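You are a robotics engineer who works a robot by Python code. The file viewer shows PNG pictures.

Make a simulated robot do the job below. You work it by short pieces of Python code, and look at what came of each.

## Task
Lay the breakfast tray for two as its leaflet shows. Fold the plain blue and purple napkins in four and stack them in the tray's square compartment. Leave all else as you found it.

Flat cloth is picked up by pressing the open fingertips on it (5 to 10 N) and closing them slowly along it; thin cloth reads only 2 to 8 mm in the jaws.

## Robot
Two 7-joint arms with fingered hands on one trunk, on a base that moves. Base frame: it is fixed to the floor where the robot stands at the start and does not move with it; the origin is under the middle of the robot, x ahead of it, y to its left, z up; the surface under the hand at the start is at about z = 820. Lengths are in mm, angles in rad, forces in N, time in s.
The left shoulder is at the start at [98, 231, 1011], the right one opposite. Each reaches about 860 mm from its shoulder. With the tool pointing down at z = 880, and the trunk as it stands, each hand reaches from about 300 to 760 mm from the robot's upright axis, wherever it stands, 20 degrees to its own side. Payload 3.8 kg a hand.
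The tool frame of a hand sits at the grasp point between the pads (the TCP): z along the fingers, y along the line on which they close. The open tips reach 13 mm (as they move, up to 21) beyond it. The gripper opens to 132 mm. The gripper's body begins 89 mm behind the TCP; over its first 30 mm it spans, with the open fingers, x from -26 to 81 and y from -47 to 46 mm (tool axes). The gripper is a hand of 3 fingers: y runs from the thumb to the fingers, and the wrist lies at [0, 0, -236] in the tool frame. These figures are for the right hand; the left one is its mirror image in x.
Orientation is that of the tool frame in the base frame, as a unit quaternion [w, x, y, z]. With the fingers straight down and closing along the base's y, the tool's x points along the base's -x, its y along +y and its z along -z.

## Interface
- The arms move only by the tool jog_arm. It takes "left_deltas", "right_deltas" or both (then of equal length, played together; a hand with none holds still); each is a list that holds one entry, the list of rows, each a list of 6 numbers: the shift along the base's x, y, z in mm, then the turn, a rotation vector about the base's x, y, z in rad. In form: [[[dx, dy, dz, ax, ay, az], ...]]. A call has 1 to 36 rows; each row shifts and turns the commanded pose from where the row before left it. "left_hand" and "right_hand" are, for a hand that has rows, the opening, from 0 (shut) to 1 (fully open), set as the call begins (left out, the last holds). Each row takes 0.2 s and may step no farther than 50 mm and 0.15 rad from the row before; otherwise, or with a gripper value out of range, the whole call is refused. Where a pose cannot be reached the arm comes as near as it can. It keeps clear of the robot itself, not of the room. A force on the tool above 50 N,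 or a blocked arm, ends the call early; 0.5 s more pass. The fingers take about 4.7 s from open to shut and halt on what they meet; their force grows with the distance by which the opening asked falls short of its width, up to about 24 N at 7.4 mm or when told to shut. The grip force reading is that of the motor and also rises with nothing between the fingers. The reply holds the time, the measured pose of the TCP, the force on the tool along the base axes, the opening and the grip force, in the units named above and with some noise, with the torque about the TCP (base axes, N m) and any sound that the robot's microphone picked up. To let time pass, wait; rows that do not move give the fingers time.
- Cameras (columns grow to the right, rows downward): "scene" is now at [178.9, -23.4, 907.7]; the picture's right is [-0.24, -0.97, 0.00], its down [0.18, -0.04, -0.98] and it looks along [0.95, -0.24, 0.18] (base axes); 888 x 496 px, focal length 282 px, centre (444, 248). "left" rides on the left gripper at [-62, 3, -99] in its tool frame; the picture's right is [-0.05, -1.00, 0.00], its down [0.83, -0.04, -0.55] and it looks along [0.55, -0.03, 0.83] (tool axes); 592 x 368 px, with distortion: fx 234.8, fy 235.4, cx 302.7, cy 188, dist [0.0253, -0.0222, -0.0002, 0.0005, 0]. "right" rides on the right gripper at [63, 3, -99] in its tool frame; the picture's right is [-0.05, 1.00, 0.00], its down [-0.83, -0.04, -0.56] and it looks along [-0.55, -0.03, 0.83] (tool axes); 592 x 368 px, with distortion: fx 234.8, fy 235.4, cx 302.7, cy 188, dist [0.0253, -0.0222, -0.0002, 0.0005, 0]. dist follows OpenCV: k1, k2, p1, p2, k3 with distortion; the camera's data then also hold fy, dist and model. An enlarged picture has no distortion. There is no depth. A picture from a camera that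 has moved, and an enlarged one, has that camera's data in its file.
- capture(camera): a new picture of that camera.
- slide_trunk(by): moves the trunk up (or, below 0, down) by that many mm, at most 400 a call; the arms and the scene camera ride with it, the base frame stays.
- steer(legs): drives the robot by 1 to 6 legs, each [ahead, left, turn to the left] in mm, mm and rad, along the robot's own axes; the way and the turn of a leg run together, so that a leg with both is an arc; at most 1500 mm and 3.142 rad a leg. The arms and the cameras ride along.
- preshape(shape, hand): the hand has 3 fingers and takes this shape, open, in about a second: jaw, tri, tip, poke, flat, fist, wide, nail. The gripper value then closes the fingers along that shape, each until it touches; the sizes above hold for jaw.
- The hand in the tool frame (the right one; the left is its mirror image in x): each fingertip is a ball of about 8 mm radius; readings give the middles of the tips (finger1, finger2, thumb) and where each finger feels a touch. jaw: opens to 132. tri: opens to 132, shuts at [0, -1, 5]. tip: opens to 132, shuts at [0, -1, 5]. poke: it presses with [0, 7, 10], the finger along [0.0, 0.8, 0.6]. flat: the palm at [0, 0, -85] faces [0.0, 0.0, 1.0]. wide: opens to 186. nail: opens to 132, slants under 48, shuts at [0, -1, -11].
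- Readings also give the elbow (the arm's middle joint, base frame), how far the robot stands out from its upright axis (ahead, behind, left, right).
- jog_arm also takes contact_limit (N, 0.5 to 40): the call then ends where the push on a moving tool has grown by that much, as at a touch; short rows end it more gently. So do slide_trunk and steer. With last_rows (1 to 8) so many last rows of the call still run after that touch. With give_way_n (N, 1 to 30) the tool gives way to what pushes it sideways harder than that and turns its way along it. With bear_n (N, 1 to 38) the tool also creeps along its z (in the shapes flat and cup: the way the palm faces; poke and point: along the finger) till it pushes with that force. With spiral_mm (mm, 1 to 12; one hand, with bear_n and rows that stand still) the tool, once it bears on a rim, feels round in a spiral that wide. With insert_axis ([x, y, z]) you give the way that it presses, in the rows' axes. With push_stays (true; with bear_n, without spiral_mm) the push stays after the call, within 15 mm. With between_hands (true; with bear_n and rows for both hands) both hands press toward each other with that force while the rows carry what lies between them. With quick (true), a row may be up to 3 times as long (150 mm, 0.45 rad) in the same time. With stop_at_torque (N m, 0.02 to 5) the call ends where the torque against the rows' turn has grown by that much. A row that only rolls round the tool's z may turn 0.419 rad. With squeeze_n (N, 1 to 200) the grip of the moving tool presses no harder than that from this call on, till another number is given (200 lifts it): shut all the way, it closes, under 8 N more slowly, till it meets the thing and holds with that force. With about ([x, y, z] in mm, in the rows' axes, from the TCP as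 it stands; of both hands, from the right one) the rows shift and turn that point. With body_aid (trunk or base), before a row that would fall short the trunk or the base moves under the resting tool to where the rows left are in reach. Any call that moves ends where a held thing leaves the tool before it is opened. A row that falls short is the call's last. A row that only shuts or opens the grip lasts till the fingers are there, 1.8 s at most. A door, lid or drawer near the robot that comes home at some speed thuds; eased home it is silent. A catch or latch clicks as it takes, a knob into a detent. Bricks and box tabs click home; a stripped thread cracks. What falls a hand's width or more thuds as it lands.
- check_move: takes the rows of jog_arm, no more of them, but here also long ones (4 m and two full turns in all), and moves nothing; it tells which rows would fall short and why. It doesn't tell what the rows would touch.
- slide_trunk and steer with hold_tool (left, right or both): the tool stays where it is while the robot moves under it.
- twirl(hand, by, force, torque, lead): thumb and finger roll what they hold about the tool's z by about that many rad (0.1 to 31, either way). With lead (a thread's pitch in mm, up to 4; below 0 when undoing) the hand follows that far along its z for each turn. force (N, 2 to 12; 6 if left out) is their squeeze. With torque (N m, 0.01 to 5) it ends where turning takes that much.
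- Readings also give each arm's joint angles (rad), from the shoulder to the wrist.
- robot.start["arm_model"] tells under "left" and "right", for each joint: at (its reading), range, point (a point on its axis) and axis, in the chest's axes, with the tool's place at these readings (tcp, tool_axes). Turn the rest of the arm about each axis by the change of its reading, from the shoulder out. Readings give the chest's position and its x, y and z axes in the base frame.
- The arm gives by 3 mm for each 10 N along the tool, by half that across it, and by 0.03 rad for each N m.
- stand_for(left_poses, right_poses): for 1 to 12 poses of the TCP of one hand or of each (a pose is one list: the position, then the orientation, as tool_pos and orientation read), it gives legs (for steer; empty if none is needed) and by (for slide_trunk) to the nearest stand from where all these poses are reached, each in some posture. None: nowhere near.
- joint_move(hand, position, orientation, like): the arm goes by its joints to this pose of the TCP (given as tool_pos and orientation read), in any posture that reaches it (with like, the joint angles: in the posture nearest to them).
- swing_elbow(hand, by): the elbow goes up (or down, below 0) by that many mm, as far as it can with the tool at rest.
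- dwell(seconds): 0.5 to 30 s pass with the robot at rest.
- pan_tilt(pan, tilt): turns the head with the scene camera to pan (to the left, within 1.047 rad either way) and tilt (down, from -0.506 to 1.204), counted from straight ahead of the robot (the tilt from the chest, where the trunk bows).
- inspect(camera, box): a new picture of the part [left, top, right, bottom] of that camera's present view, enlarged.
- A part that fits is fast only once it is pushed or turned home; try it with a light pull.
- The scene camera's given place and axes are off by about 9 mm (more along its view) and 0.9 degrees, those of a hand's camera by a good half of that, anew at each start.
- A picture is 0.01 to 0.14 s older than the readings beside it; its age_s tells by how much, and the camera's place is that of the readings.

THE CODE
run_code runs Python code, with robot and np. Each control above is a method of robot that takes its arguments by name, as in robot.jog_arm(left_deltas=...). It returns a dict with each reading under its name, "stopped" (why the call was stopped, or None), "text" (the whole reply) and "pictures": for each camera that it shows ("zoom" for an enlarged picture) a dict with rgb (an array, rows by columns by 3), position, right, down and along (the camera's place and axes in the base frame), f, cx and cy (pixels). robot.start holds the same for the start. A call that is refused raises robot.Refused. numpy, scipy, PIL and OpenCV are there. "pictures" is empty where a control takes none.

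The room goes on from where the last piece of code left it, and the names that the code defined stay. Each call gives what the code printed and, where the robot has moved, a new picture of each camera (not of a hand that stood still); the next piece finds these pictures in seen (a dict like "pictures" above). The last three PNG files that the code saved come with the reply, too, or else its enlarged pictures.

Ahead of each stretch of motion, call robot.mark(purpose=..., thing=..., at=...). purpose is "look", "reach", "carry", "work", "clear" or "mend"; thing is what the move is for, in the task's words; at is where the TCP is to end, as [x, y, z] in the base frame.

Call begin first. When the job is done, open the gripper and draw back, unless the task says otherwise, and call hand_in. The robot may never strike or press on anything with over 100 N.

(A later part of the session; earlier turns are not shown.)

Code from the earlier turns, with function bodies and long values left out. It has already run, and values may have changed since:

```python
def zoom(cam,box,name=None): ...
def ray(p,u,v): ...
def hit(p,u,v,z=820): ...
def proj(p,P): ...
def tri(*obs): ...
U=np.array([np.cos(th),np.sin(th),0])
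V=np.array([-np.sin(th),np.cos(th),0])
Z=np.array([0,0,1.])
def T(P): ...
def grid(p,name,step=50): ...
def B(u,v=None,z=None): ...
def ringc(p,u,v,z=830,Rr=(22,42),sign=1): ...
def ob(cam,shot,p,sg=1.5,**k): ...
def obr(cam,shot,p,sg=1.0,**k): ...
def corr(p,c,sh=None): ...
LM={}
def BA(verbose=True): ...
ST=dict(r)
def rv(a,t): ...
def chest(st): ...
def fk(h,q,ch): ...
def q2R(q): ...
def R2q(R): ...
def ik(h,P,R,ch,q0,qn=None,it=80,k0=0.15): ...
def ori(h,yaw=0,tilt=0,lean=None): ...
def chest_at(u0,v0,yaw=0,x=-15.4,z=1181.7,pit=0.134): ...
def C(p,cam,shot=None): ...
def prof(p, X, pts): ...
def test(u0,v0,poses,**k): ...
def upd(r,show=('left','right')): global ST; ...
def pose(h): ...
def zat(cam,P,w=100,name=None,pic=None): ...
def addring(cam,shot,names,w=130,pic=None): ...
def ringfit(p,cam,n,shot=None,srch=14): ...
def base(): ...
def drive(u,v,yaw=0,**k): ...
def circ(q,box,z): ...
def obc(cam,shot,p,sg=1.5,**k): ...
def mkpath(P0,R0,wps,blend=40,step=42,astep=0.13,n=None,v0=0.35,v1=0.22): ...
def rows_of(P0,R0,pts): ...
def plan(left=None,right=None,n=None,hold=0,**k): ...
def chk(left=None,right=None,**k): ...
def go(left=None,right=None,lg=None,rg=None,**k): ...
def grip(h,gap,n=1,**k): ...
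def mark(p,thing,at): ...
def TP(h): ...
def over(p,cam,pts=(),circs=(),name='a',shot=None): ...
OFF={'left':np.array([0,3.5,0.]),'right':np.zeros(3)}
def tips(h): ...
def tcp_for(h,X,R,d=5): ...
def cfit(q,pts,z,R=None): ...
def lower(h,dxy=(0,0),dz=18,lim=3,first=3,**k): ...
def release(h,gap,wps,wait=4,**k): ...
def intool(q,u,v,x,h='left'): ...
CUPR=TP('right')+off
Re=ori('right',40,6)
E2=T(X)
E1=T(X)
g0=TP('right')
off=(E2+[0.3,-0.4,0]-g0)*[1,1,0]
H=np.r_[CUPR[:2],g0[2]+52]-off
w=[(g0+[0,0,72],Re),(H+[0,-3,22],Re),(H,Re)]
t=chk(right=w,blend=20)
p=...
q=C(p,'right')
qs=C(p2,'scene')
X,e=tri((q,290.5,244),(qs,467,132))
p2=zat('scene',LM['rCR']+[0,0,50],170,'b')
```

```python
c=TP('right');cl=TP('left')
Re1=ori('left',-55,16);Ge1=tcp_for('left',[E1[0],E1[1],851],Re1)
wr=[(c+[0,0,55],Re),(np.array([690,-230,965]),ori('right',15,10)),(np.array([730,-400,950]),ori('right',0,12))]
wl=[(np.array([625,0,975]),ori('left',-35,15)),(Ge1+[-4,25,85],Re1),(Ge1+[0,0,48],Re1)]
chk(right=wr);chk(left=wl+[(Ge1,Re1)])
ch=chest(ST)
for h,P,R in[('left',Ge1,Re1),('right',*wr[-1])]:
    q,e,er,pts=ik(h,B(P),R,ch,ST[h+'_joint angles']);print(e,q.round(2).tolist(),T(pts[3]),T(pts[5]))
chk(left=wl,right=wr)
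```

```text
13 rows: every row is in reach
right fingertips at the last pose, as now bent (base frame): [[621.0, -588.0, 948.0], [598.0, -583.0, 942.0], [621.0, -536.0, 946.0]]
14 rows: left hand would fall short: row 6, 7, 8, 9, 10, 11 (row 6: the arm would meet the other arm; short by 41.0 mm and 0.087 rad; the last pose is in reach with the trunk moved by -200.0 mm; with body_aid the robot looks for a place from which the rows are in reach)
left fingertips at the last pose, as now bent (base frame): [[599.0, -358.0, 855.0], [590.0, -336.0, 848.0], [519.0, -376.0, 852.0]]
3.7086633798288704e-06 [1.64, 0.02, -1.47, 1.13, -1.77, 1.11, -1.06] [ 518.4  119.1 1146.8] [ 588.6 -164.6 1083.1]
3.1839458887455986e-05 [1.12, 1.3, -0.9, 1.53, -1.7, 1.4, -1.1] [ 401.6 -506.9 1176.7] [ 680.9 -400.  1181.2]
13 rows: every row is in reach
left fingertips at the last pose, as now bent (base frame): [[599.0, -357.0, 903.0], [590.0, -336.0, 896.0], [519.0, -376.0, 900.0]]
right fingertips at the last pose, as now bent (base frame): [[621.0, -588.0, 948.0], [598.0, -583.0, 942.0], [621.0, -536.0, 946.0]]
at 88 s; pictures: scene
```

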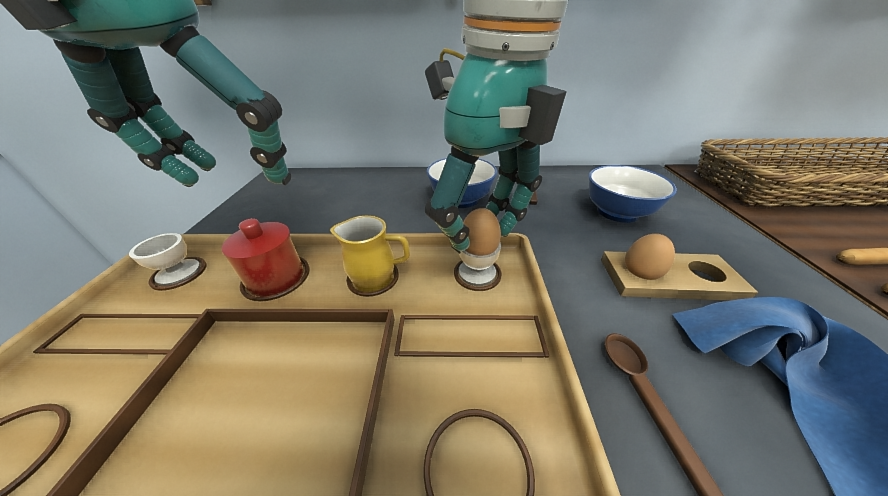

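```python
mark('clear','egg',c+[0,0,55]);r=grip('right',58,n=3)
d=plan(left=wl,right=wr);z6=[[0.]*6]
d['left_deltas'][0]=z6*2+d['left_deltas'][0];d['right_deltas'][0]=d['right_deltas'][0]+z6*2
mark('reach','egg',Ge1);r=upd(robot.jog_arm(**d,left_hand=64/132,right_hand=40/132))
p=zoom('left',[150,40,460,240],'a');p2=zat('scene',B(E1)+[0,0,25],170);over(p2,'scene',tips('left'),[(B(E1),20.5)],'b')
```

```text
t=89.6 stop=None
 right T[630.8 -32.7 894.3] F[-0.1 -0.2 -0.4] gap 57.4 gf 0.0 q [1.33, 0.63, -1.13, 1.77, -1.87, 1.55, -0.91] elb[ 521. -333. 1116.]
  left_mean force: [-1.13, -0.53, 0.57] | right_mean force: [0.12, -0.38, 0.07] | right joints allow a turn about the tool's z of: [4.189, -2.094]
t=93.0 stop=None
 left T[ 625.4 -218.1  904. ] F[-0.7 -0.8  0.7] gap 63.4 gf 0.0 q [1.72, 0.07, -1.42, 1.19, -1.72, 1.18, -1.03] elb[ 525.  124. 1176.]
 right T[ 729.3 -400.4  950.1] F[-0.1 -0.2  0.3] gap 39.2 gf 0.1 q [1.12, 1.3, -0.89, 1.53, -1.71, 1.41, -1.09] elb[ 402. -507. 1176.]
  left joints allow a turn about the tool's z of: [1.92, -4.538] | right joints allow a turn about the tool's z of: [4.189, -1.92]
at 93 s; pictures: scene, right, left, a.png, b.png
```

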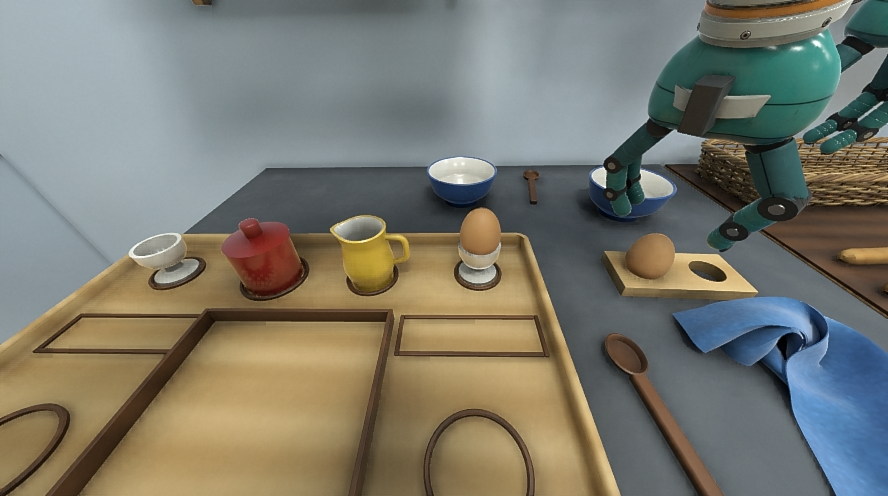

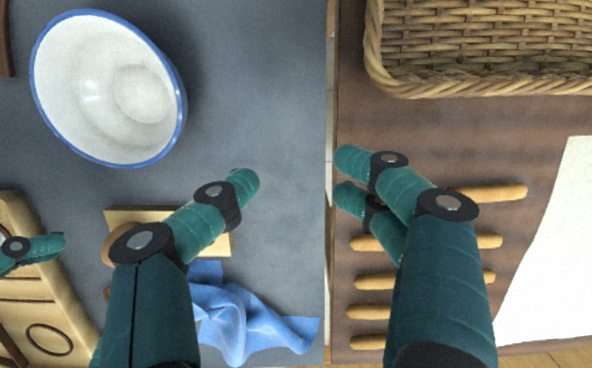

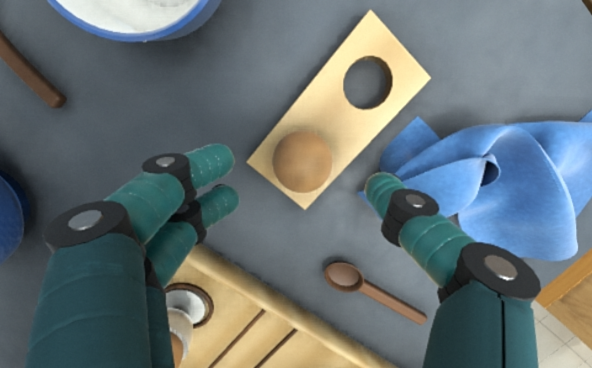

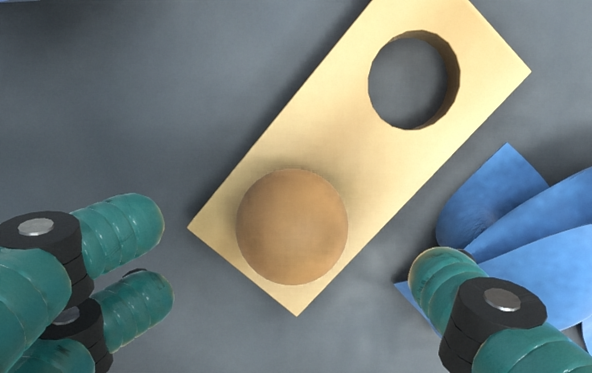

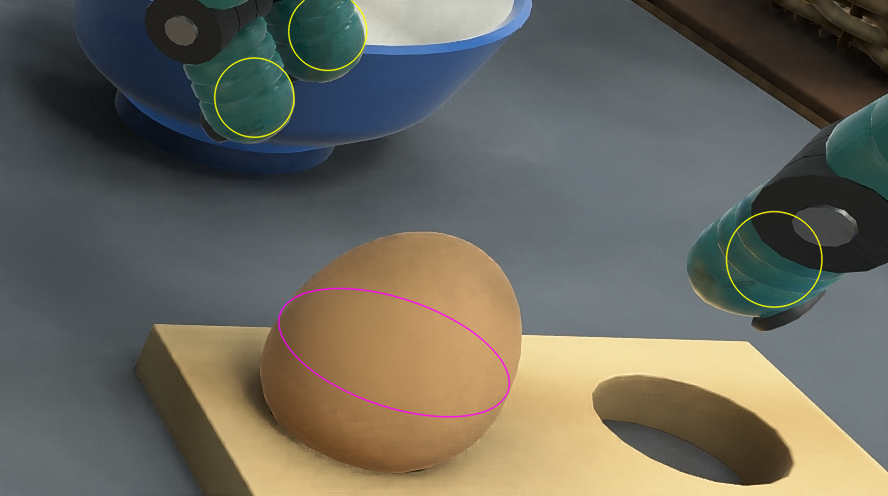

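```python
q=C(p,'left');E1h=T(hit(q,292,226.5,850.5));print(E1h,E1)
Ge1=tcp_for('left',[E1h[0],E1h[1],850],Re1)
r=go(left=[(Ge1,Re1)],lg=60,n=5)
r=grip('left',0,n=2,squeeze_n=7)
r=grip('left',0)
p=zoom('left',[190,90,410,260],'a');print(ST['left_fingertips'])
```

```text
[ 629.6 -220.5  850.5] [ 629.7 -217.1  850.6]
t=94.2 stop=None
 left T[ 627.1 -221.3  854.9] F[-1.1 -1.2  0.6] gap 60.1 gf 0.0 q [1.64, 0.02, -1.48, 1.11, -1.76, 1.1, -1.07] elb[ 517.  116. 1147.]
  left joints allow a turn about the tool's z of: [1.92, -4.189]
t=96.3 stop=None
 left T[ 626.9 -221.2  855.2] F[-1.2 -1.1  0.5] gap 33.7 gf 5.4 q [1.64, 0.02, -1.48, 1.11, -1.76, 1.1, -1.07] elb[ 517.  116. 1148.]
  left_mean force: [-1.49, -0.8, 0.61] | left_touch: [[-7.4, 18.9, 6.9], [10.1, 21.2, 6.4], [0.5, -18.5, 4.8]] | right_mean force: [-0.02, -0.08, 0.19] | left joints allow a turn about the tool's z of: [1.92, -4.189]
t=96.7 stop=None
 left T[ 627.1 -221.2  855.1] F[-1.1 -1.   0.5] gap 34.1 gf 5.8 q [1.64, 0.02, -1.48, 1.11, -1.76, 1.1, -1.07] elb[ 517.  116. 1148.]
  left_mean force: [-1.35, -0.76, 0.55] | left_touch: [[-7.7, 18.9, 6.4], [9.6, 21.1, 6.6], [0.8, -19.0, 5.5]] | right_mean force: [-0.03, -0.08, 0.15] | left joints allow a turn about the tool's z of: [1.92, -4.189]
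[[-11.4, 24.3, 4.6], [12.5, 26.8, 5.7], [0.0, -25.9, 3.3]]
at 97 s; pictures: scene, left, a.png
```

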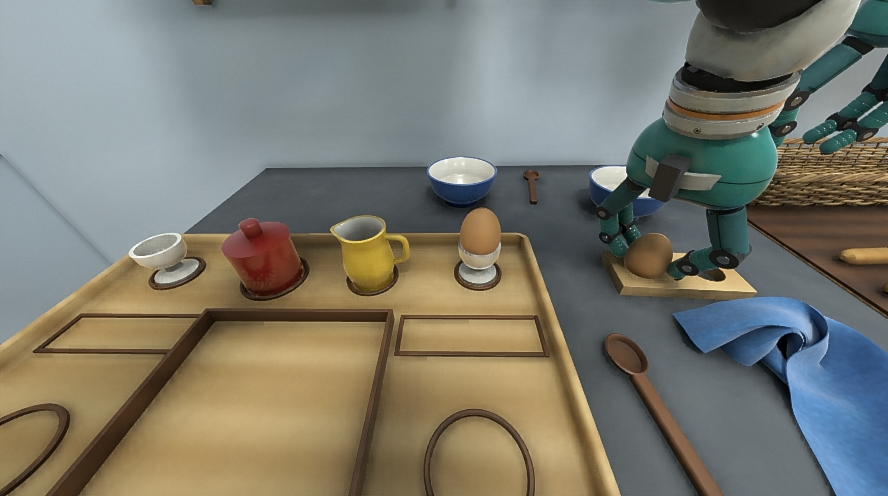

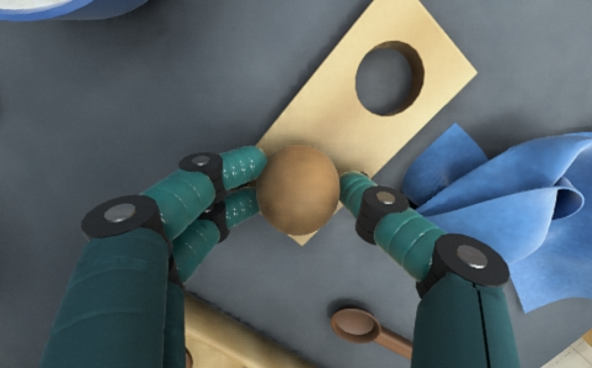

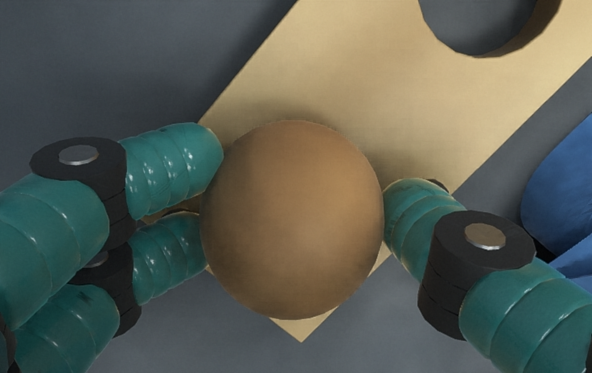

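```python
g0=TP('left');q=C(p,'left');Eh=T(hit(q,293,220,850.5));off=T(rv(Z,np.radians(45))@B((Eh-g0)*[1,1,0]));print(Eh,off)
Re2=ori('left',-10,16);H=np.r_[[627.5,316],g0[2]+52]-off
w=[(g0+[0,0,55],Re1),(np.array([625,-150,g0[2]+110]),Re1),(np.array([622,220,g0[2]+110]),ori('left',-15,16)),(H+[0,-2,32],Re2),(H,Re2)]
t=chk(left=w,blend=30)
if 'every row' in t:
    mark('carry','egg',H-[0,0,20]);r=go(left=w,blend=30,step=36)
    p=zoom('left',[190,70,410,240],'a');p2=zat('scene',LM['rCL']+[0,0,50],170,'b')
```

```text
[ 630.1 -218.2  850.5] [0.  4.2 0. ]
18 rows: every row is in reach
left fingertips at the last pose, as now bent (base frame): [[704.0, 171.0, 905.0], [684.0, 183.0, 899.0], [674.0, 130.0, 903.0]]
t=101.4 stop=None
 left T[626.5 311.8 906.2] F[-1.8 -0.8 -0.3] gap 32.8 gf 6.8 q [1.35, 1.51, -1.44, 2.11, -1.8, 1.03, -0.76] elb[ 365.  523. 1233.]
  left_touch: [[-9.0, 17.5, 6.2], [9.7, 21.6, 6.5], [1.4, -18.6, 6.2]] | left joints allow a turn about the tool's z of: [2.269, -3.665]
at 101 s; pictures: scene, left, a.png, b.png
```

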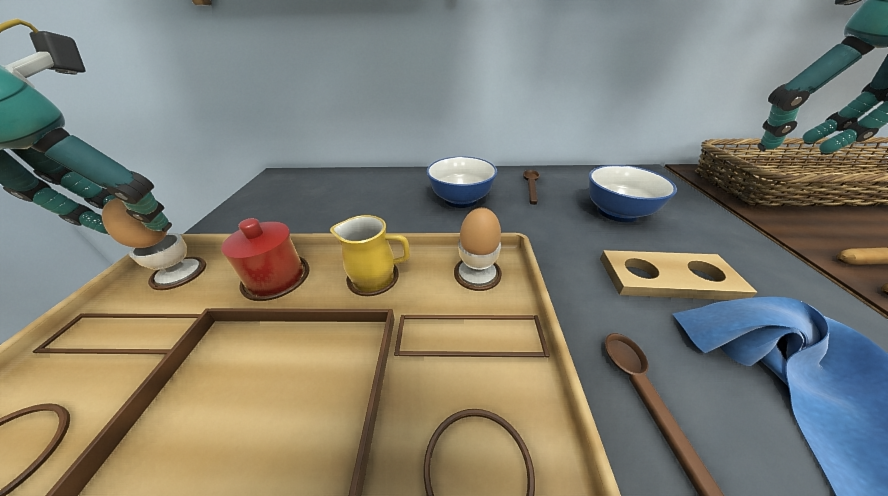

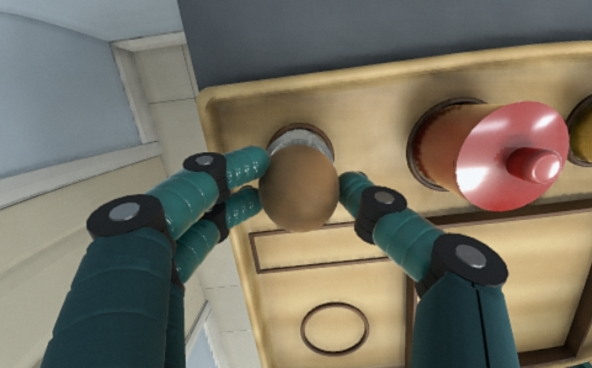

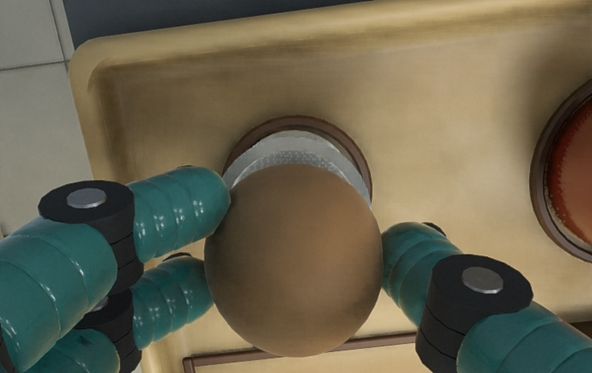

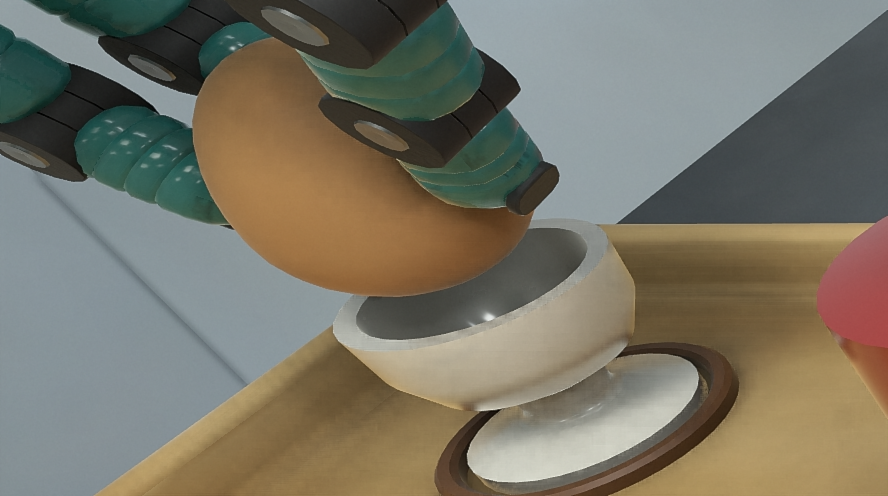

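```python
q=C(p,'left');eg=T(hit(q,294,260.5,901.7));cu=cfit(q,[(226,182),(245,153),(272,137),(300,133),(330,142),(355,165),(370,198)],868.5,22.5);print(eg,cu)
qs=C(p2,'scene');print(T(hit(qs,364,166,901.7)),cfit(qs,[(333,328),(350,347),(400,350),(470,337),(540,308),(595,265),(608,240),(580,220)],868.5))
dd=np.clip((cu[0]-eg)[:2],-5,5);print(dd)
r=lower('left',dd,30,lim=2,first=4);print(TP('left')[2]-g0[2])
p2=zat('scene',LM['rCL']+[0,0,50],170,'b')
```

```text
[626.8 316.1 901.7] (array([629.1, 315.8, 868.5]), 22.5, 1.0)
[623.7 310.8 901.7] (array([630.7, 317.2, 868.5]), 22.4, 0.5)
[ 2.3 -0.3]
t=103.4 stop=stopped in row 8 (left hand): the force on the tool changed by as much as was asked; the commanded pose now lies on the row's line, as far along as the tool got
 left T[628.7 312.  890.7] F[-1.1 -0.6  1.3] gap 32.8 gf 7.1 q [1.32, 1.48, -1.44, 2.09, -1.83, 1.01, -0.75] elb[ 370.  522. 1225.]
  left_touch: [[-9.0, 16.6, 6.1], [10.0, 20.5, 6.0], [0.9, -18.2, 6.2]] | left joints allow a turn about the tool's z of: [2.269, -3.84] | stopped in row 8 (left hand): the force on the tool changed by as much as was asked; the commanded pose now lies on the row's line, as far along as the tool got
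35.60000000000002
at 103 s; pictures: scene, left, b.png
```

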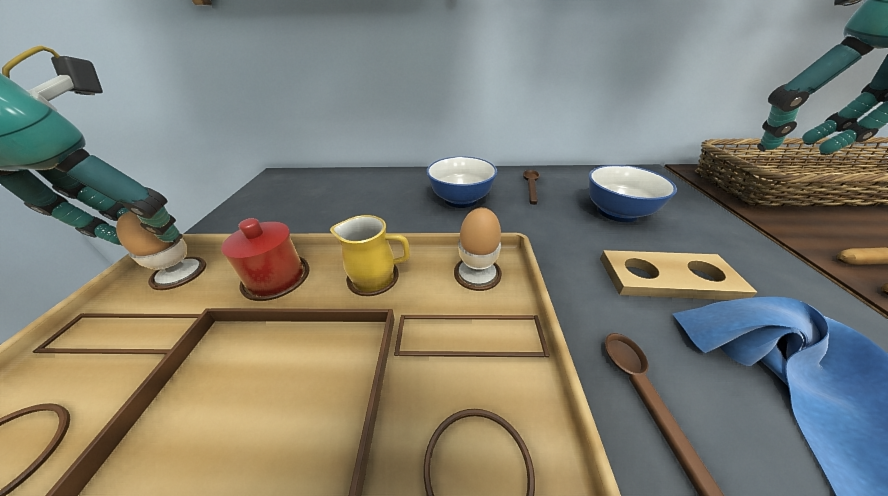

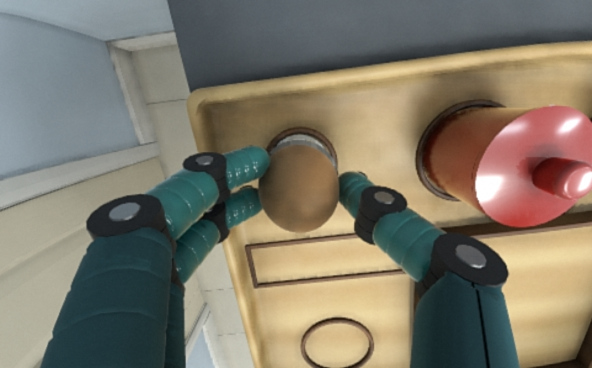

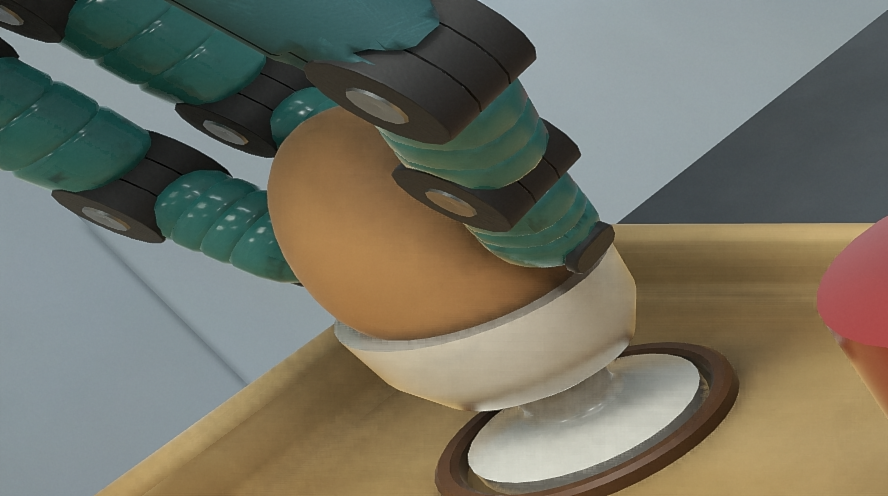

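```python
c=TP('left')
mark('clear','egg',c+[0,0,60]);r=grip('left',58,n=3)
r=go(left=[(c+[0,0,45],Re2),(c+[-15,-20,80],ori('left',-20,12))],n=4)
S2P=np.array([853.7,-146.5,822]);Rs=ori('right',-10,13)
mark('reach','spoon',S2P);r=upd(robot.preshape(shape='nail',hand='right'),show=['right'])
pre=S2P+[-10,2,38]
w=[(np.array([780,-230,935]),ori('right',-6,16)),(pre+[-15,0,35],ori('right',-10,18)),(pre,ori('right',-10,16))]
t=chk(right=w+[(S2P+[0,0,5],Rs)])
if 'every row' in t:
    r=go(right=w,rg=24,n=17);print(ST['right_fingertips'])
    p=zoom('right',[170,40,430,240]);over(p,'right',tips('right'),[],'a');p2=zat('scene',B(S2P)+[0,0,35],150);over(p2,'scene',tips('right'),[],'b')
```

```text
t=105.0 stop=None
 left T[628.8 311.9 890.6] F[-1.1 -1.1  0.7] gap 57.0 gf 0.2 q [1.32, 1.48, -1.44, 2.09, -1.84, 1.01, -0.75] elb[ 370.  522. 1225.]
  left_mean force: [-1.4, -0.49, 0.8] | right_mean force: [0.23, -0.01, 0.18] | left joints allow a turn about the tool's z of: [2.269, -3.84]
t=106.7 stop=None
 left T[613.8 291.4 970.9] F[-0.8 -0.7 -0.1] gap 57.0 gf 0.0 q [1.46, 1.53, -1.34, 2.13, -1.58, 1.21, -0.97] elb[ 364.  520. 1255.]
  left joints allow a turn about the tool's z of: [1.92, -3.84]
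t=107.6 stop=None
 right T[ 729.2 -400.2  950.1] F[0.2 0.1 0.1] gap 130.9 gf 0.0 q [1.12, 1.3, -0.89, 1.53, -1.71, 1.41, -1.09] elb[ 402. -507. 1176.]
12 rows: every row is in reach
right fingertips at the last pose, as now bent (base frame): [[778.0, -416.0, 824.0], [756.0, -406.0, 819.0], [825.0, -278.0, 822.0]]
t=111.3 stop=None
 right T[ 843.6 -144.   860.1] F[-0.2 -0.1 -0.3] gap 24.2 gf 0.0 q [1.36, 0.52, -1.09, 0.96, -2.05, 1.32, -0.69] elb[ 530. -296. 1114.]
  right joints allow a turn about the tool's z of: [4.014, -2.269]
[[11.6, 19.8, -11.1], [-12.3, 19.9, -11.2], [1.1, -20.1, -12.0]]
at 111 s; pictures: scene, right, left, a.png, b.png
```

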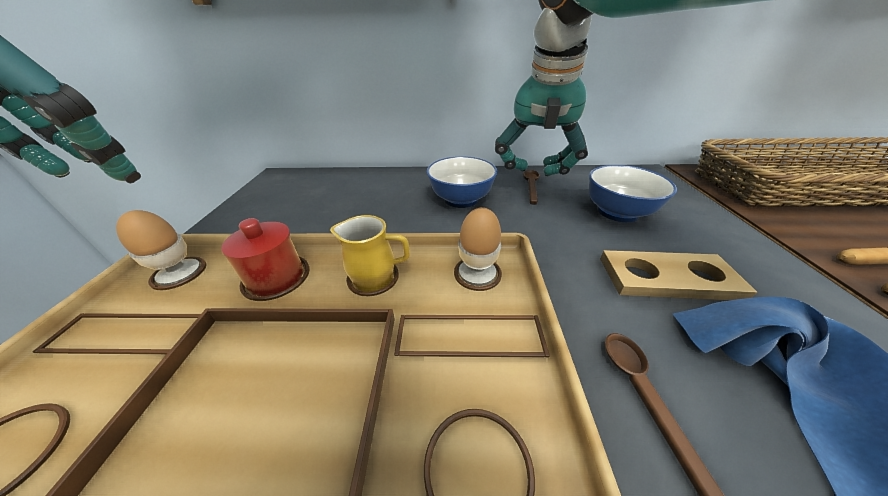

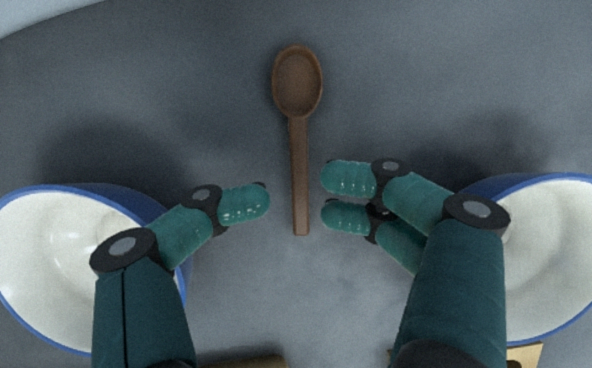

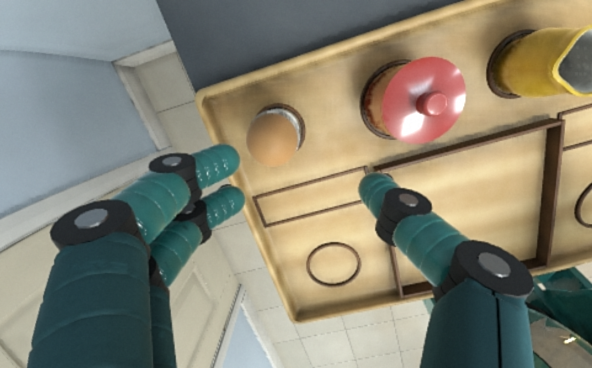

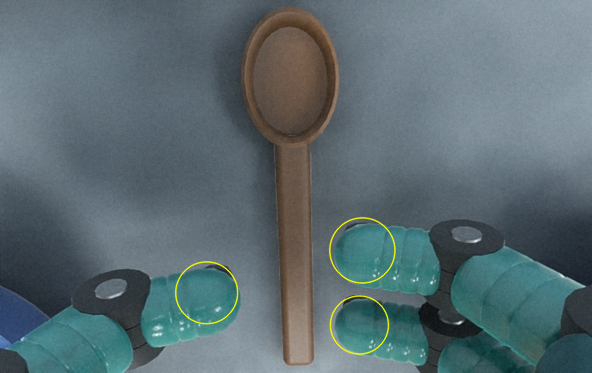

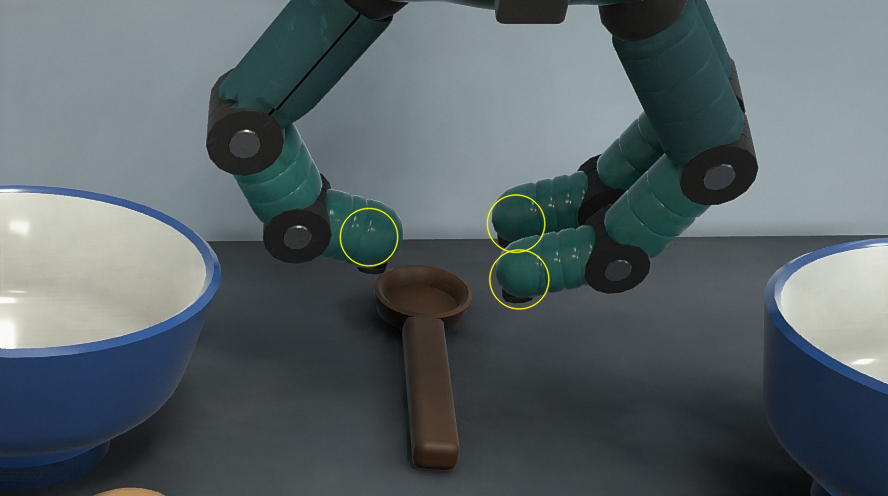

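```python
q=C(p,'right');e_=T(hit(q,299,365,822));n_=T(hit(q,293,145,824));t_=T(hit(q,291,7,828));print(e_,n_,t_,np.linalg.norm((t_-e_)[:2]))
dv=(t_-e_)*[1,1,0];dv/=np.linalg.norm(dv);a2=np.degrees(np.arctan2(dv[1],dv[0]));print(a2)
qs=C(p2,'scene');print([intool(qs,*uv,x,'right') for uv,x in[((207,130),0),((245,143),-11),((297,237),-9),((372,272),0),((757,165),-22),((718,176),-23),((617,270),-21),((517,302),-12)]])
S2P=e_+dv*33;Rs=ori('right',a2,1);Gs=tcp_for('right',[S2P[0],S2P[1],821],Rs,d=-2);print(Gs)
chk(right=[(Gs+[0,0,12],Rs),(Gs-[0,0,8],Rs)])
q_,e,er,pts=ik('right',B(Gs),Rs,chest(ST),ST['right_joint angles']);print(e,q_.round(2).tolist(),T(pts[3]),T(pts[5]))
```

```text
[ 793.3 -134.   822. ] [ 873.5 -149.5  824. ] [ 911.  -157.4  828. ] 119.95578408432843
-11.233755187889754
[array([  3.2, -67. , -42.1]), array([ -7.8, -56.7, -46.4]), array([ -5.8, -39.8, -15.9]), array([  3.2, -17.1,   1.8]), array([-18.8,  65.9, -54.5]), array([-19.8,  57.7, -51.6]), array([-17.8,  42.5, -20.3]), array([-8.8, 21.9, -0.5])]
[ 828.2 -143.8  824.1]
6 rows: right hand would fall short: row 6 (row 6: the arm is stretched; short by 7.0 mm and 0.0 rad; the last pose is in reach with the trunk moved by -50.0 mm; with body_aid the robot looks for a place from which the rows are in reach)
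right fingertips at the last pose, as now bent (base frame): [[773.0, -359.0, 827.0], [751.0, -349.0, 827.0], [779.0, -317.0, 828.0]]
0.9522948282930871 [1.49, 0.21, -1.08, 0.19, -1.83, 1.36, -1.12] [ 534.2 -188.5 1125.1] [ 822.7 -143.2 1060.6]
at 111 s; pictures: scene
```

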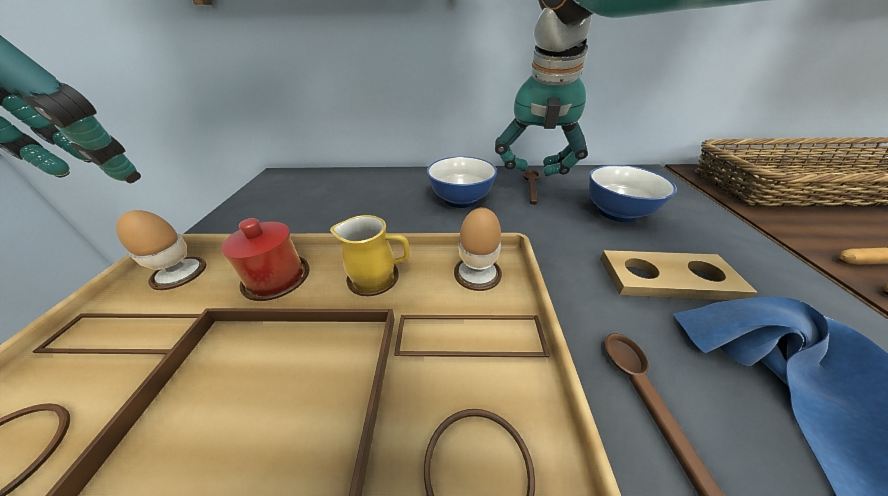

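```python
R6=seen['right'];q=C(R6,'right')
bA=cfit(q,[(0,200),(20,189),(50,185),(90,194),(125,212),(180,280),(186,305),(20,320),(60,348)],871);bB=cfit(q,[(470,196),(500,181),(550,172),(590,175),(590,310),(550,334),(515,344)],871);print(bA,bB)
S2P=e_+dv*38
Rs=rv(B(dv),np.radians(2))@ori('right',a2,4);Gs=tcp_for('right',[S2P[0],S2P[1],821],Rs,d=-2);print(Gs,T(Rs[:,2])*100)
for nm,pt,b in[('thumb',[-11.5,-65,-45],bA),('thumb',[0,-65,-45],bA),('finger',[-23,65,-51],bB)]:
    X=Gs+T(Rs@(np.array(pt)+OFF['right']));print(nm,X,np.linalg.norm((X-b[0])[:2])-b[1])
chk(right=[(Gs+[0,0,12],Rs),(Gs-[0,0,7],Rs)])
```

```text
(array([816.3, -18.5, 871. ]), 55.4, 1.0) (array([ 776.3, -249.2,  871. ]), 54.3, 2.6)
[ 832.9 -144.9  824.1] [  7.5   2.1 -99.7]
thumb [828.8 -76.3 865.3] 3.711683443771058
thumb [840.  -78.6 866.1] 9.154969482629106
finger [ 791.8 -201.6  866. ] -4.320546743454649
5 rows: every row is in reach
right fingertips at the last pose, as now bent (base frame): [[776.0, -362.0, 828.0], [755.0, -351.0, 827.0], [783.0, -319.0, 830.0]]
at 111 s; pictures: scene
```

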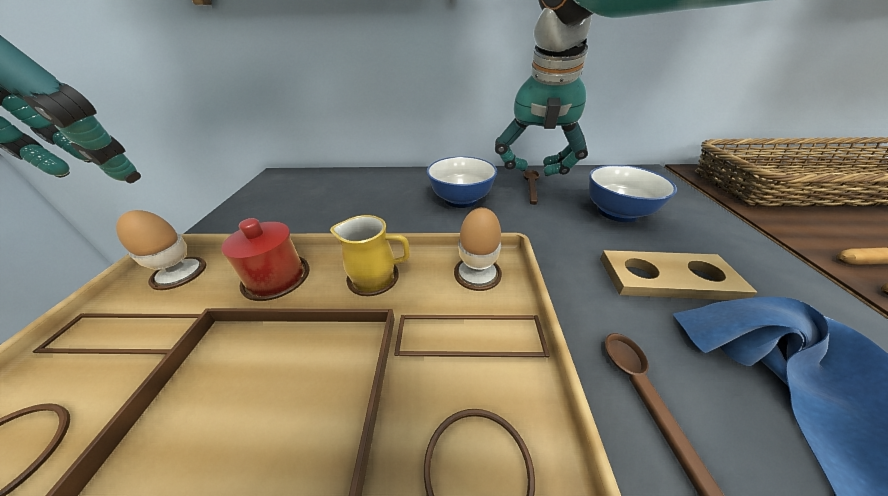

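```python
r=go(right=[(Gs+[2,0,16],Rs),(Gs,Rs)],rg=20,n=5,contact_limit=4)
p=zoom('right',[170,70,430,270]);over(p,'right',tips('right'),[],'a');p2=zat('scene',B(S2P)+[0,0,25],150,'b')
```

```text
t=113.5 stop=None
 right T[ 833.3 -145.6  824.1] F[-0.3  0.1 -0.6] gap 20.2 gf 0.1 q [1.4, 0.35, -1.04, 0.5, -1.89, 1.35, -0.97] elb[ 535. -239. 1111.]
  right joints allow a turn about the tool's z of: [4.014, -1.92]
at 113 s; pictures: scene, right, a.png, b.png
```

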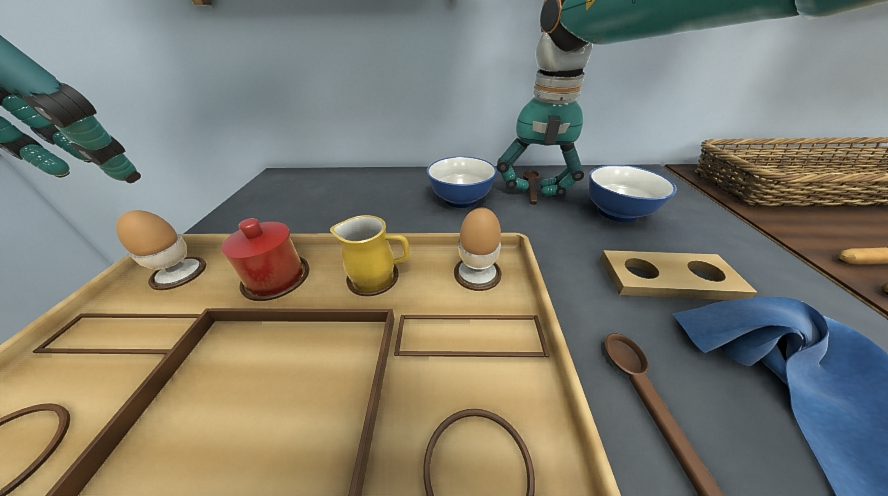

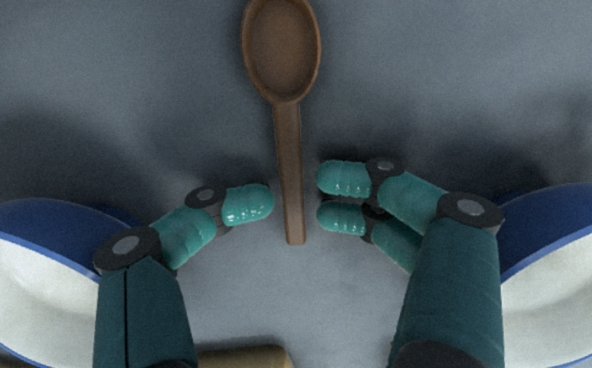

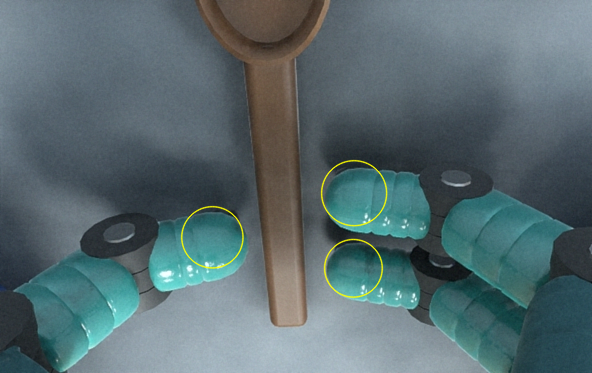

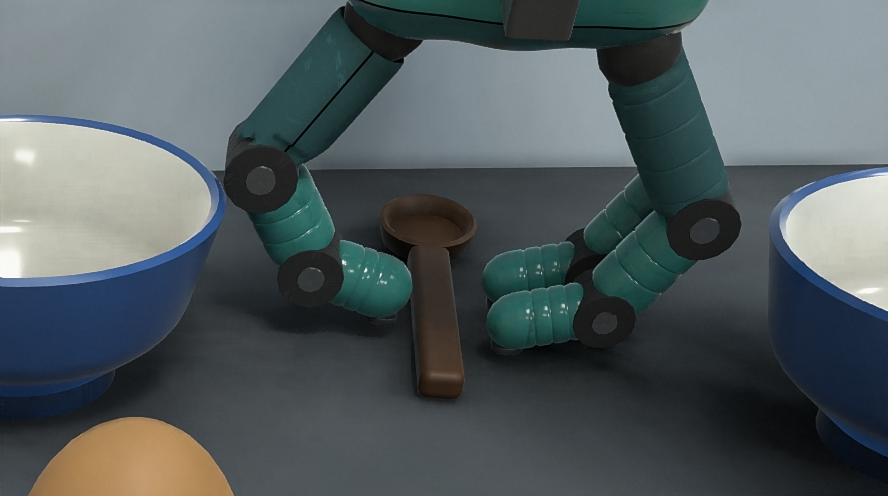

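```python
z6=[[0.]*6]
r=upd(robot.jog_arm(right_deltas=[z6*4],bear_n=3),show=['right'])
r=upd(robot.jog_arm(right_deltas=[z6*4],bear_n=3,right_hand=0,squeeze_n=7),show=['right']);print(ST['right_fingertips'])
p=zoom('right',[170,70,430,270],'a');p2=zat('scene',B(S2P)+[0,0,25],150,'b')
```

```text
t=114.6 stop=None
 right T[ 833.3 -145.5  818.6] F[-0.3 -0.2  0.4] gap 20.2 gf 0.1 q [1.4, 0.33, -1.04, 0.48, -1.89, 1.34, -0.98] elb[ 534. -235. 1110.]
  left_mean force: [-1.09, -0.59, 0.02] | right_mean force: [-0.22, -0.36, -0.05] | right_touch: [-, [-15.6, 13.2, -3.5], -] | right joints allow a turn about the tool's z of: [4.014, -1.92]
t=116.8 stop=None
 right T[ 833.1 -145.3  817.6] F[-0.3 -1.   2.5] gap 9.7 gf 6.9 q [1.4, 0.33, -1.04, 0.47, -1.89, 1.34, -0.99] elb[ 534. -234. 1109.]
  left_mean force: [-1.12, -0.63, -0.01] | right_mean force: [-0.35, -0.97, 2.8] | right_touch: [[10.5, 4.6, -10.9], [-11.7, 9.7, -8.2], [-0.1, -7.0, -11.9]] | right joints allow a turn about the tool's z of: [4.014, -1.92]
[[12.0, 11.1, -11.7], [-11.9, 11.5, -11.1], [-0.3, -13.1, -13.3]]
at 117 s; pictures: scene, right, a.png, b.png
```

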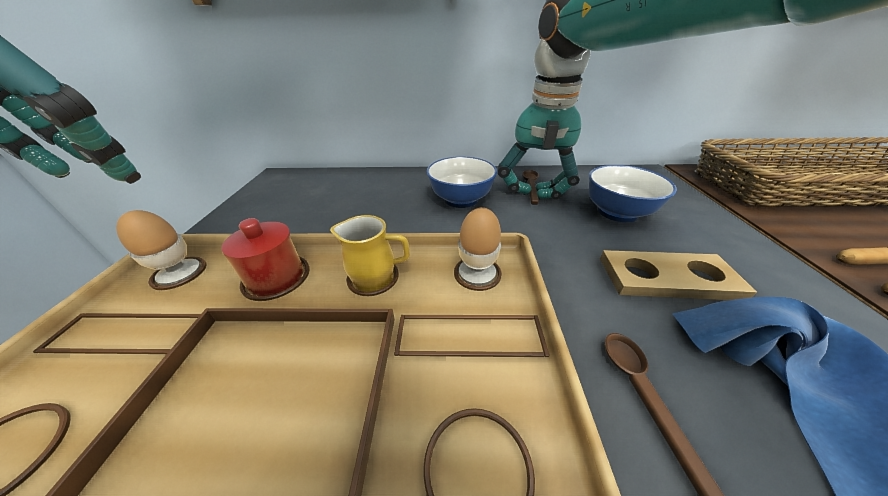

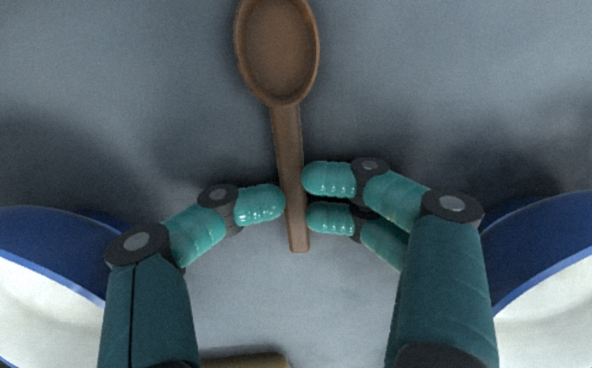

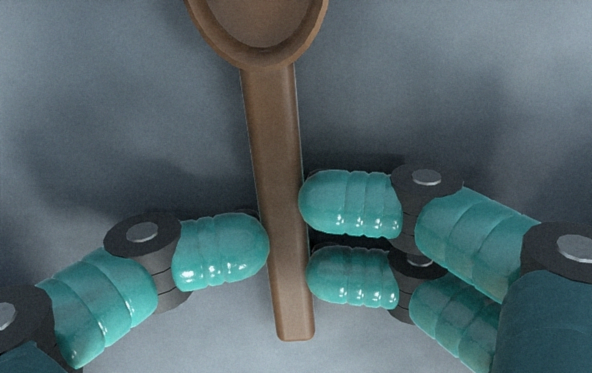

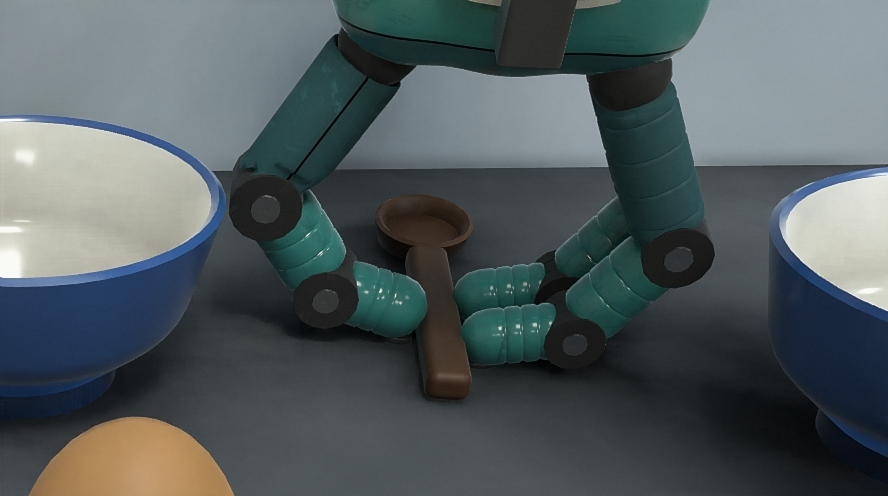

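```python
g0=TP('right');R0=pose('right')[1];q=C(p,'right');e_=T(hit(q,296,341,822));n_=T(hit(q,268,68,824));dv=(n_-e_)*[1,1,0];dv/=np.linalg.norm(dv);a2=np.degrees(np.arctan2(dv[1],dv[0]));print(e_,n_,a2)
rot=rv(Z,np.radians(-90.3-a2));mid=e_+dv*60;off=T(rot@B((mid-g0)*[1,1,0]));print(off)
slotR=T((LM['sR_fl']+LM['sR_fr']+LM['sR_nl']+LM['sR_nr'])/4);print(slotR)
Rs2=rot@R0;H=np.r_[slotR[:2],g0[2]+7+62]-off;print(H)
Rm=lambda a,t:rv(V,-np.radians(t))@rv(Z,np.radians(a))@R0
w=[(g0+[-6,1,38],Rm(0,6)),(np.array([770,-137,900]),Rm(-3,10)),(np.array([640,-130,945]),Rm(-35,4)),(np.array([550,-60,940]),Rm(-72,0)),(H+[-3,-4,35],Rs2),(H,Rs2)]
r=upd(robot.jog_arm(right_deltas=[[[0,0,6,0,0,0],[0,0,8,0,0,0]]]),show=['right'])
t=chk(right=w,blend=25)
if 'every row' in t and ST['right_finger_gap']>6:
    mark('carry','spoon',H-[0,0,60]);r=go(right=w,blend=25,step=34)
    p=zoom('right',[120,0,480,300],'a');p2=zoom('scene',[330,150,630,400],'b')
```

```text
[ 790.5 -135.3  822. ] [ 871.6 -149.2  824. ] -9.688040827050388
[  2.6 -16.3   0. ]
[546.6 -19.7 828.6]
[544.   -3.4 886.6]
t=117.7 stop=None
 right T[ 833.6 -145.3  830.1] F[ 0.2 -0.3  0. ] gap 9.0 gf 7.1 q [1.41, 0.36, -1.04, 0.52, -1.89, 1.36, -0.96] elb[ 536. -242. 1114.]
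  right_touch: [[11.4, 5.9, -10.5], [-11.4, 5.6, -11.4], [0.2, -7.2, -11.5]] | right joints allow a turn about the tool's z of: [4.014, -1.92]
17 rows: every row is in reach
right fingertips at the last pose, as now bent (base frame): [[514.0, -140.0, 898.0], [519.0, -116.0, 896.0], [541.0, -135.0, 900.0]]
t=121.9 stop=None
 right T[544.   -3.5 886.6] F[-0.9 -0.   0.2] gap 8.8 gf 7.1 q [1.39, 0.5, -1.24, 1.9, -1.84, 1.68, 1.69] elb[ 531. -287. 1117.]
  right_touch: [[11.1, 4.7, -10.5], [-12.4, 5.5, -12.3], [0.3, -7.4, -12.5]] | right joints allow a turn about the tool's z of: [1.396, -4.712]
at 122 s; pictures: scene, right, a.png, b.png
```

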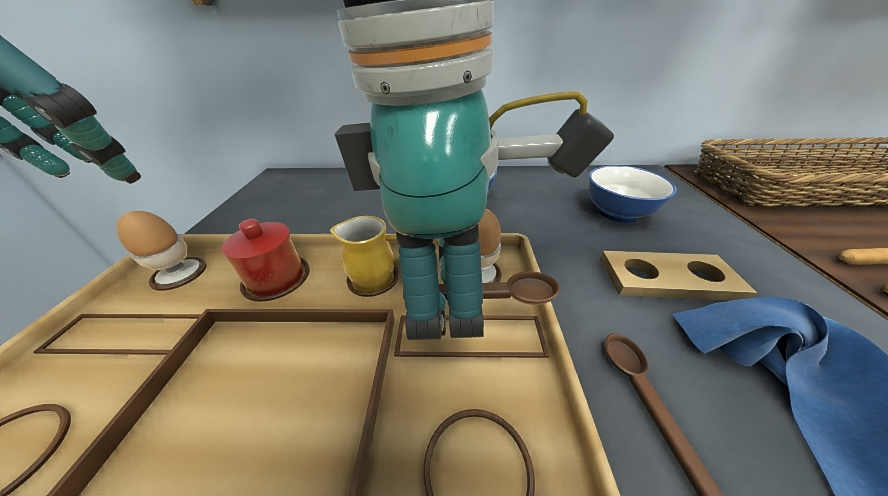

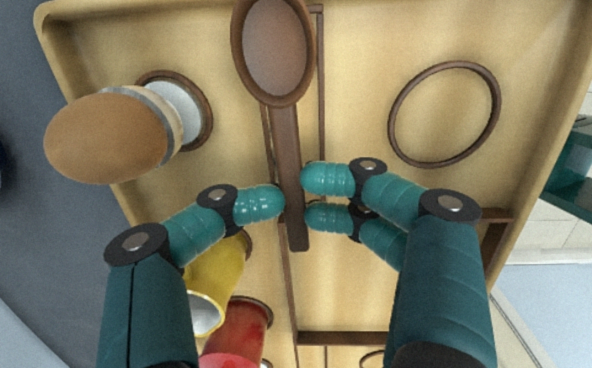

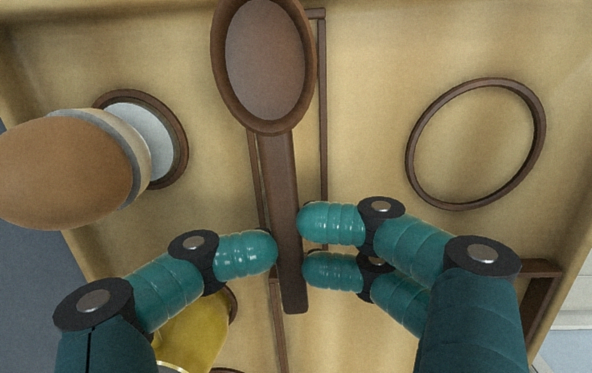

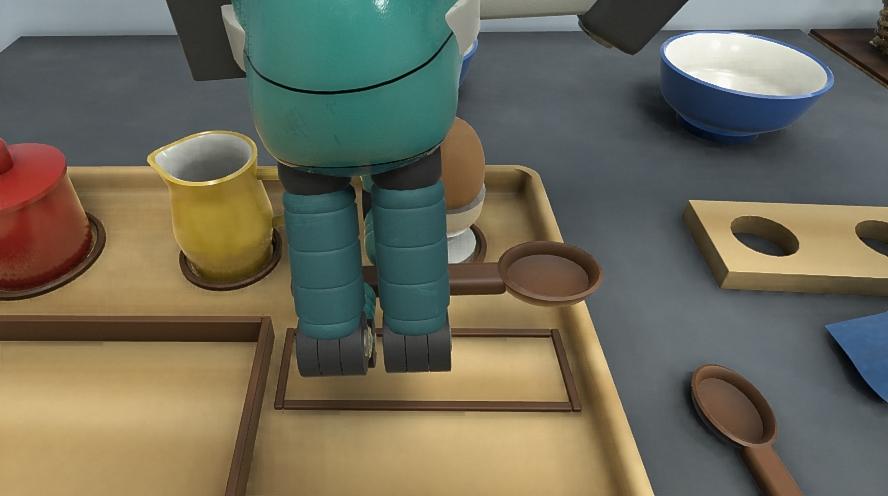

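```python
q=C(p,'right');qs=C(p2,'scene')
print('bowl centre',tri((q,262,53),(qs,551,271))[0]@np.stack([U,V,Z],1),'neck',T(tri((q,274,132),(qs,500,275))[0]))
print('hand: end',T(hit(q,296,313,891)),'neck',T(hit(q,274,134,893)),'bowl L/R',T(hit(q,210,40,897)),T(hit(q,317,40,897)))
print('slot hand: near-right corner',T(hit(q,322,13,828.5)),'near rail',T(hit(q,324,190,828.5)),'far rail',T(hit(q,251,140,828.5)),T(hit(q,273,275,828.5)))
print('ringC',cfit(q,[(95,102),(125,89),(160,97),(185,130),(188,160),(175,183)],826,26.9))
print('scene: bowl',T(circ(qs,(498,241,603,301),897)[0]),'tip',T(hit(qs,603,273,897)),'slot',[T(hit(qs,*x,828.5)) for x in[(291,331),(279,404),(555,332),(576,405)]])
P,R=pose('right');print('thumb knuckle',T(P+R@(np.array([11.5,-63,-45])+OFF['right'])),T(P+R@(np.array([0,-63,-45])+OFF['right'])))
```

```text
bowl centre [547.5 -65.4 891. ] neck [545.9 -44.4 891.6]
hand: end [546.5  39.  891. ] neck [547. -42. 893.] bowl L/R [560.6 -67.9 897. ] [532.3 -65.8 897. ]
slot hand: near-right corner [528.3 -79.  828.5] near rail [530.    4.1 828.5] far rail [568.4 -27.  828.5] [567.5  65.3 828.5]
ringC (array([630.4, -29.6, 826. ]), 26.9, 0.9)
scene: bowl [542.5 -64.  897. ] tip [540.1 -83.1 897. ] slot [array([566.5,  44.5, 828.5]), array([527.3,  44.7, 828.5]), array([566. , -84.1, 828.5]), array([527.4, -83.9, 828.5])]
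thumb knuckle [608.  -11.3 929.5] [608.4   0.2 928.7]
at 122 s; pictures: none, as the robot has not moved
```

```python
c=TP('right');R0=pose('right')[1]
r=go(right=[(c+[0.8,5.5,-20],R0),(c+[0.8,5.5,-48],R0)],n=4,v1=0.4)
r=lower('right',(0,0),20,lim=2.5);print(TP('right')[2]-g0[2])
p=zoom('right',[120,0,480,300],'a');p2=zoom('scene',[360,240,600,400],'b')
```

```text
t=123.0 stop=None
 right T[544.4   2.3 838.4] F[-0.4 -0.1  0.3] gap 8.8 gf 7.3 q [1.33, 0.46, -1.32, 1.84, -1.93, 1.61, 1.66] elb[ 525. -281. 1091.]
  right_touch: [[10.6, 5.5, -10.4], [-11.8, 5.6, -12.3], [0.3, -7.1, -11.0]] | right joints allow a turn about the tool's z of: [1.571, -4.712]
t=124.5 stop=stopped in row 5 (right hand): the force on the tool changed by as much as was asked; the commanded pose now lies on the row's line, as far along as the tool got
 right T[544.5   2.4 831.6] F[ 0.4 -0.2  1.1] gap 7.7 gf 7.0 q [1.32, 0.45, -1.32, 1.83, -1.94, 1.6, 1.66] elb[ 524. -281. 1088.]
  right_touch: [[11.1, 5.0, -10.3], [-12.3, 8.5, -7.8], [-0.2, -7.0, -10.4]] | right joints allow a turn about the tool's z of: [1.571, -4.712] | stopped in row 5 (right hand): the force on the tool changed by as much as was asked; the commanded pose now lies on the row's line, as far along as the tool got
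14.0
at 124 s; pictures: scene, right, a.png, b.png
```

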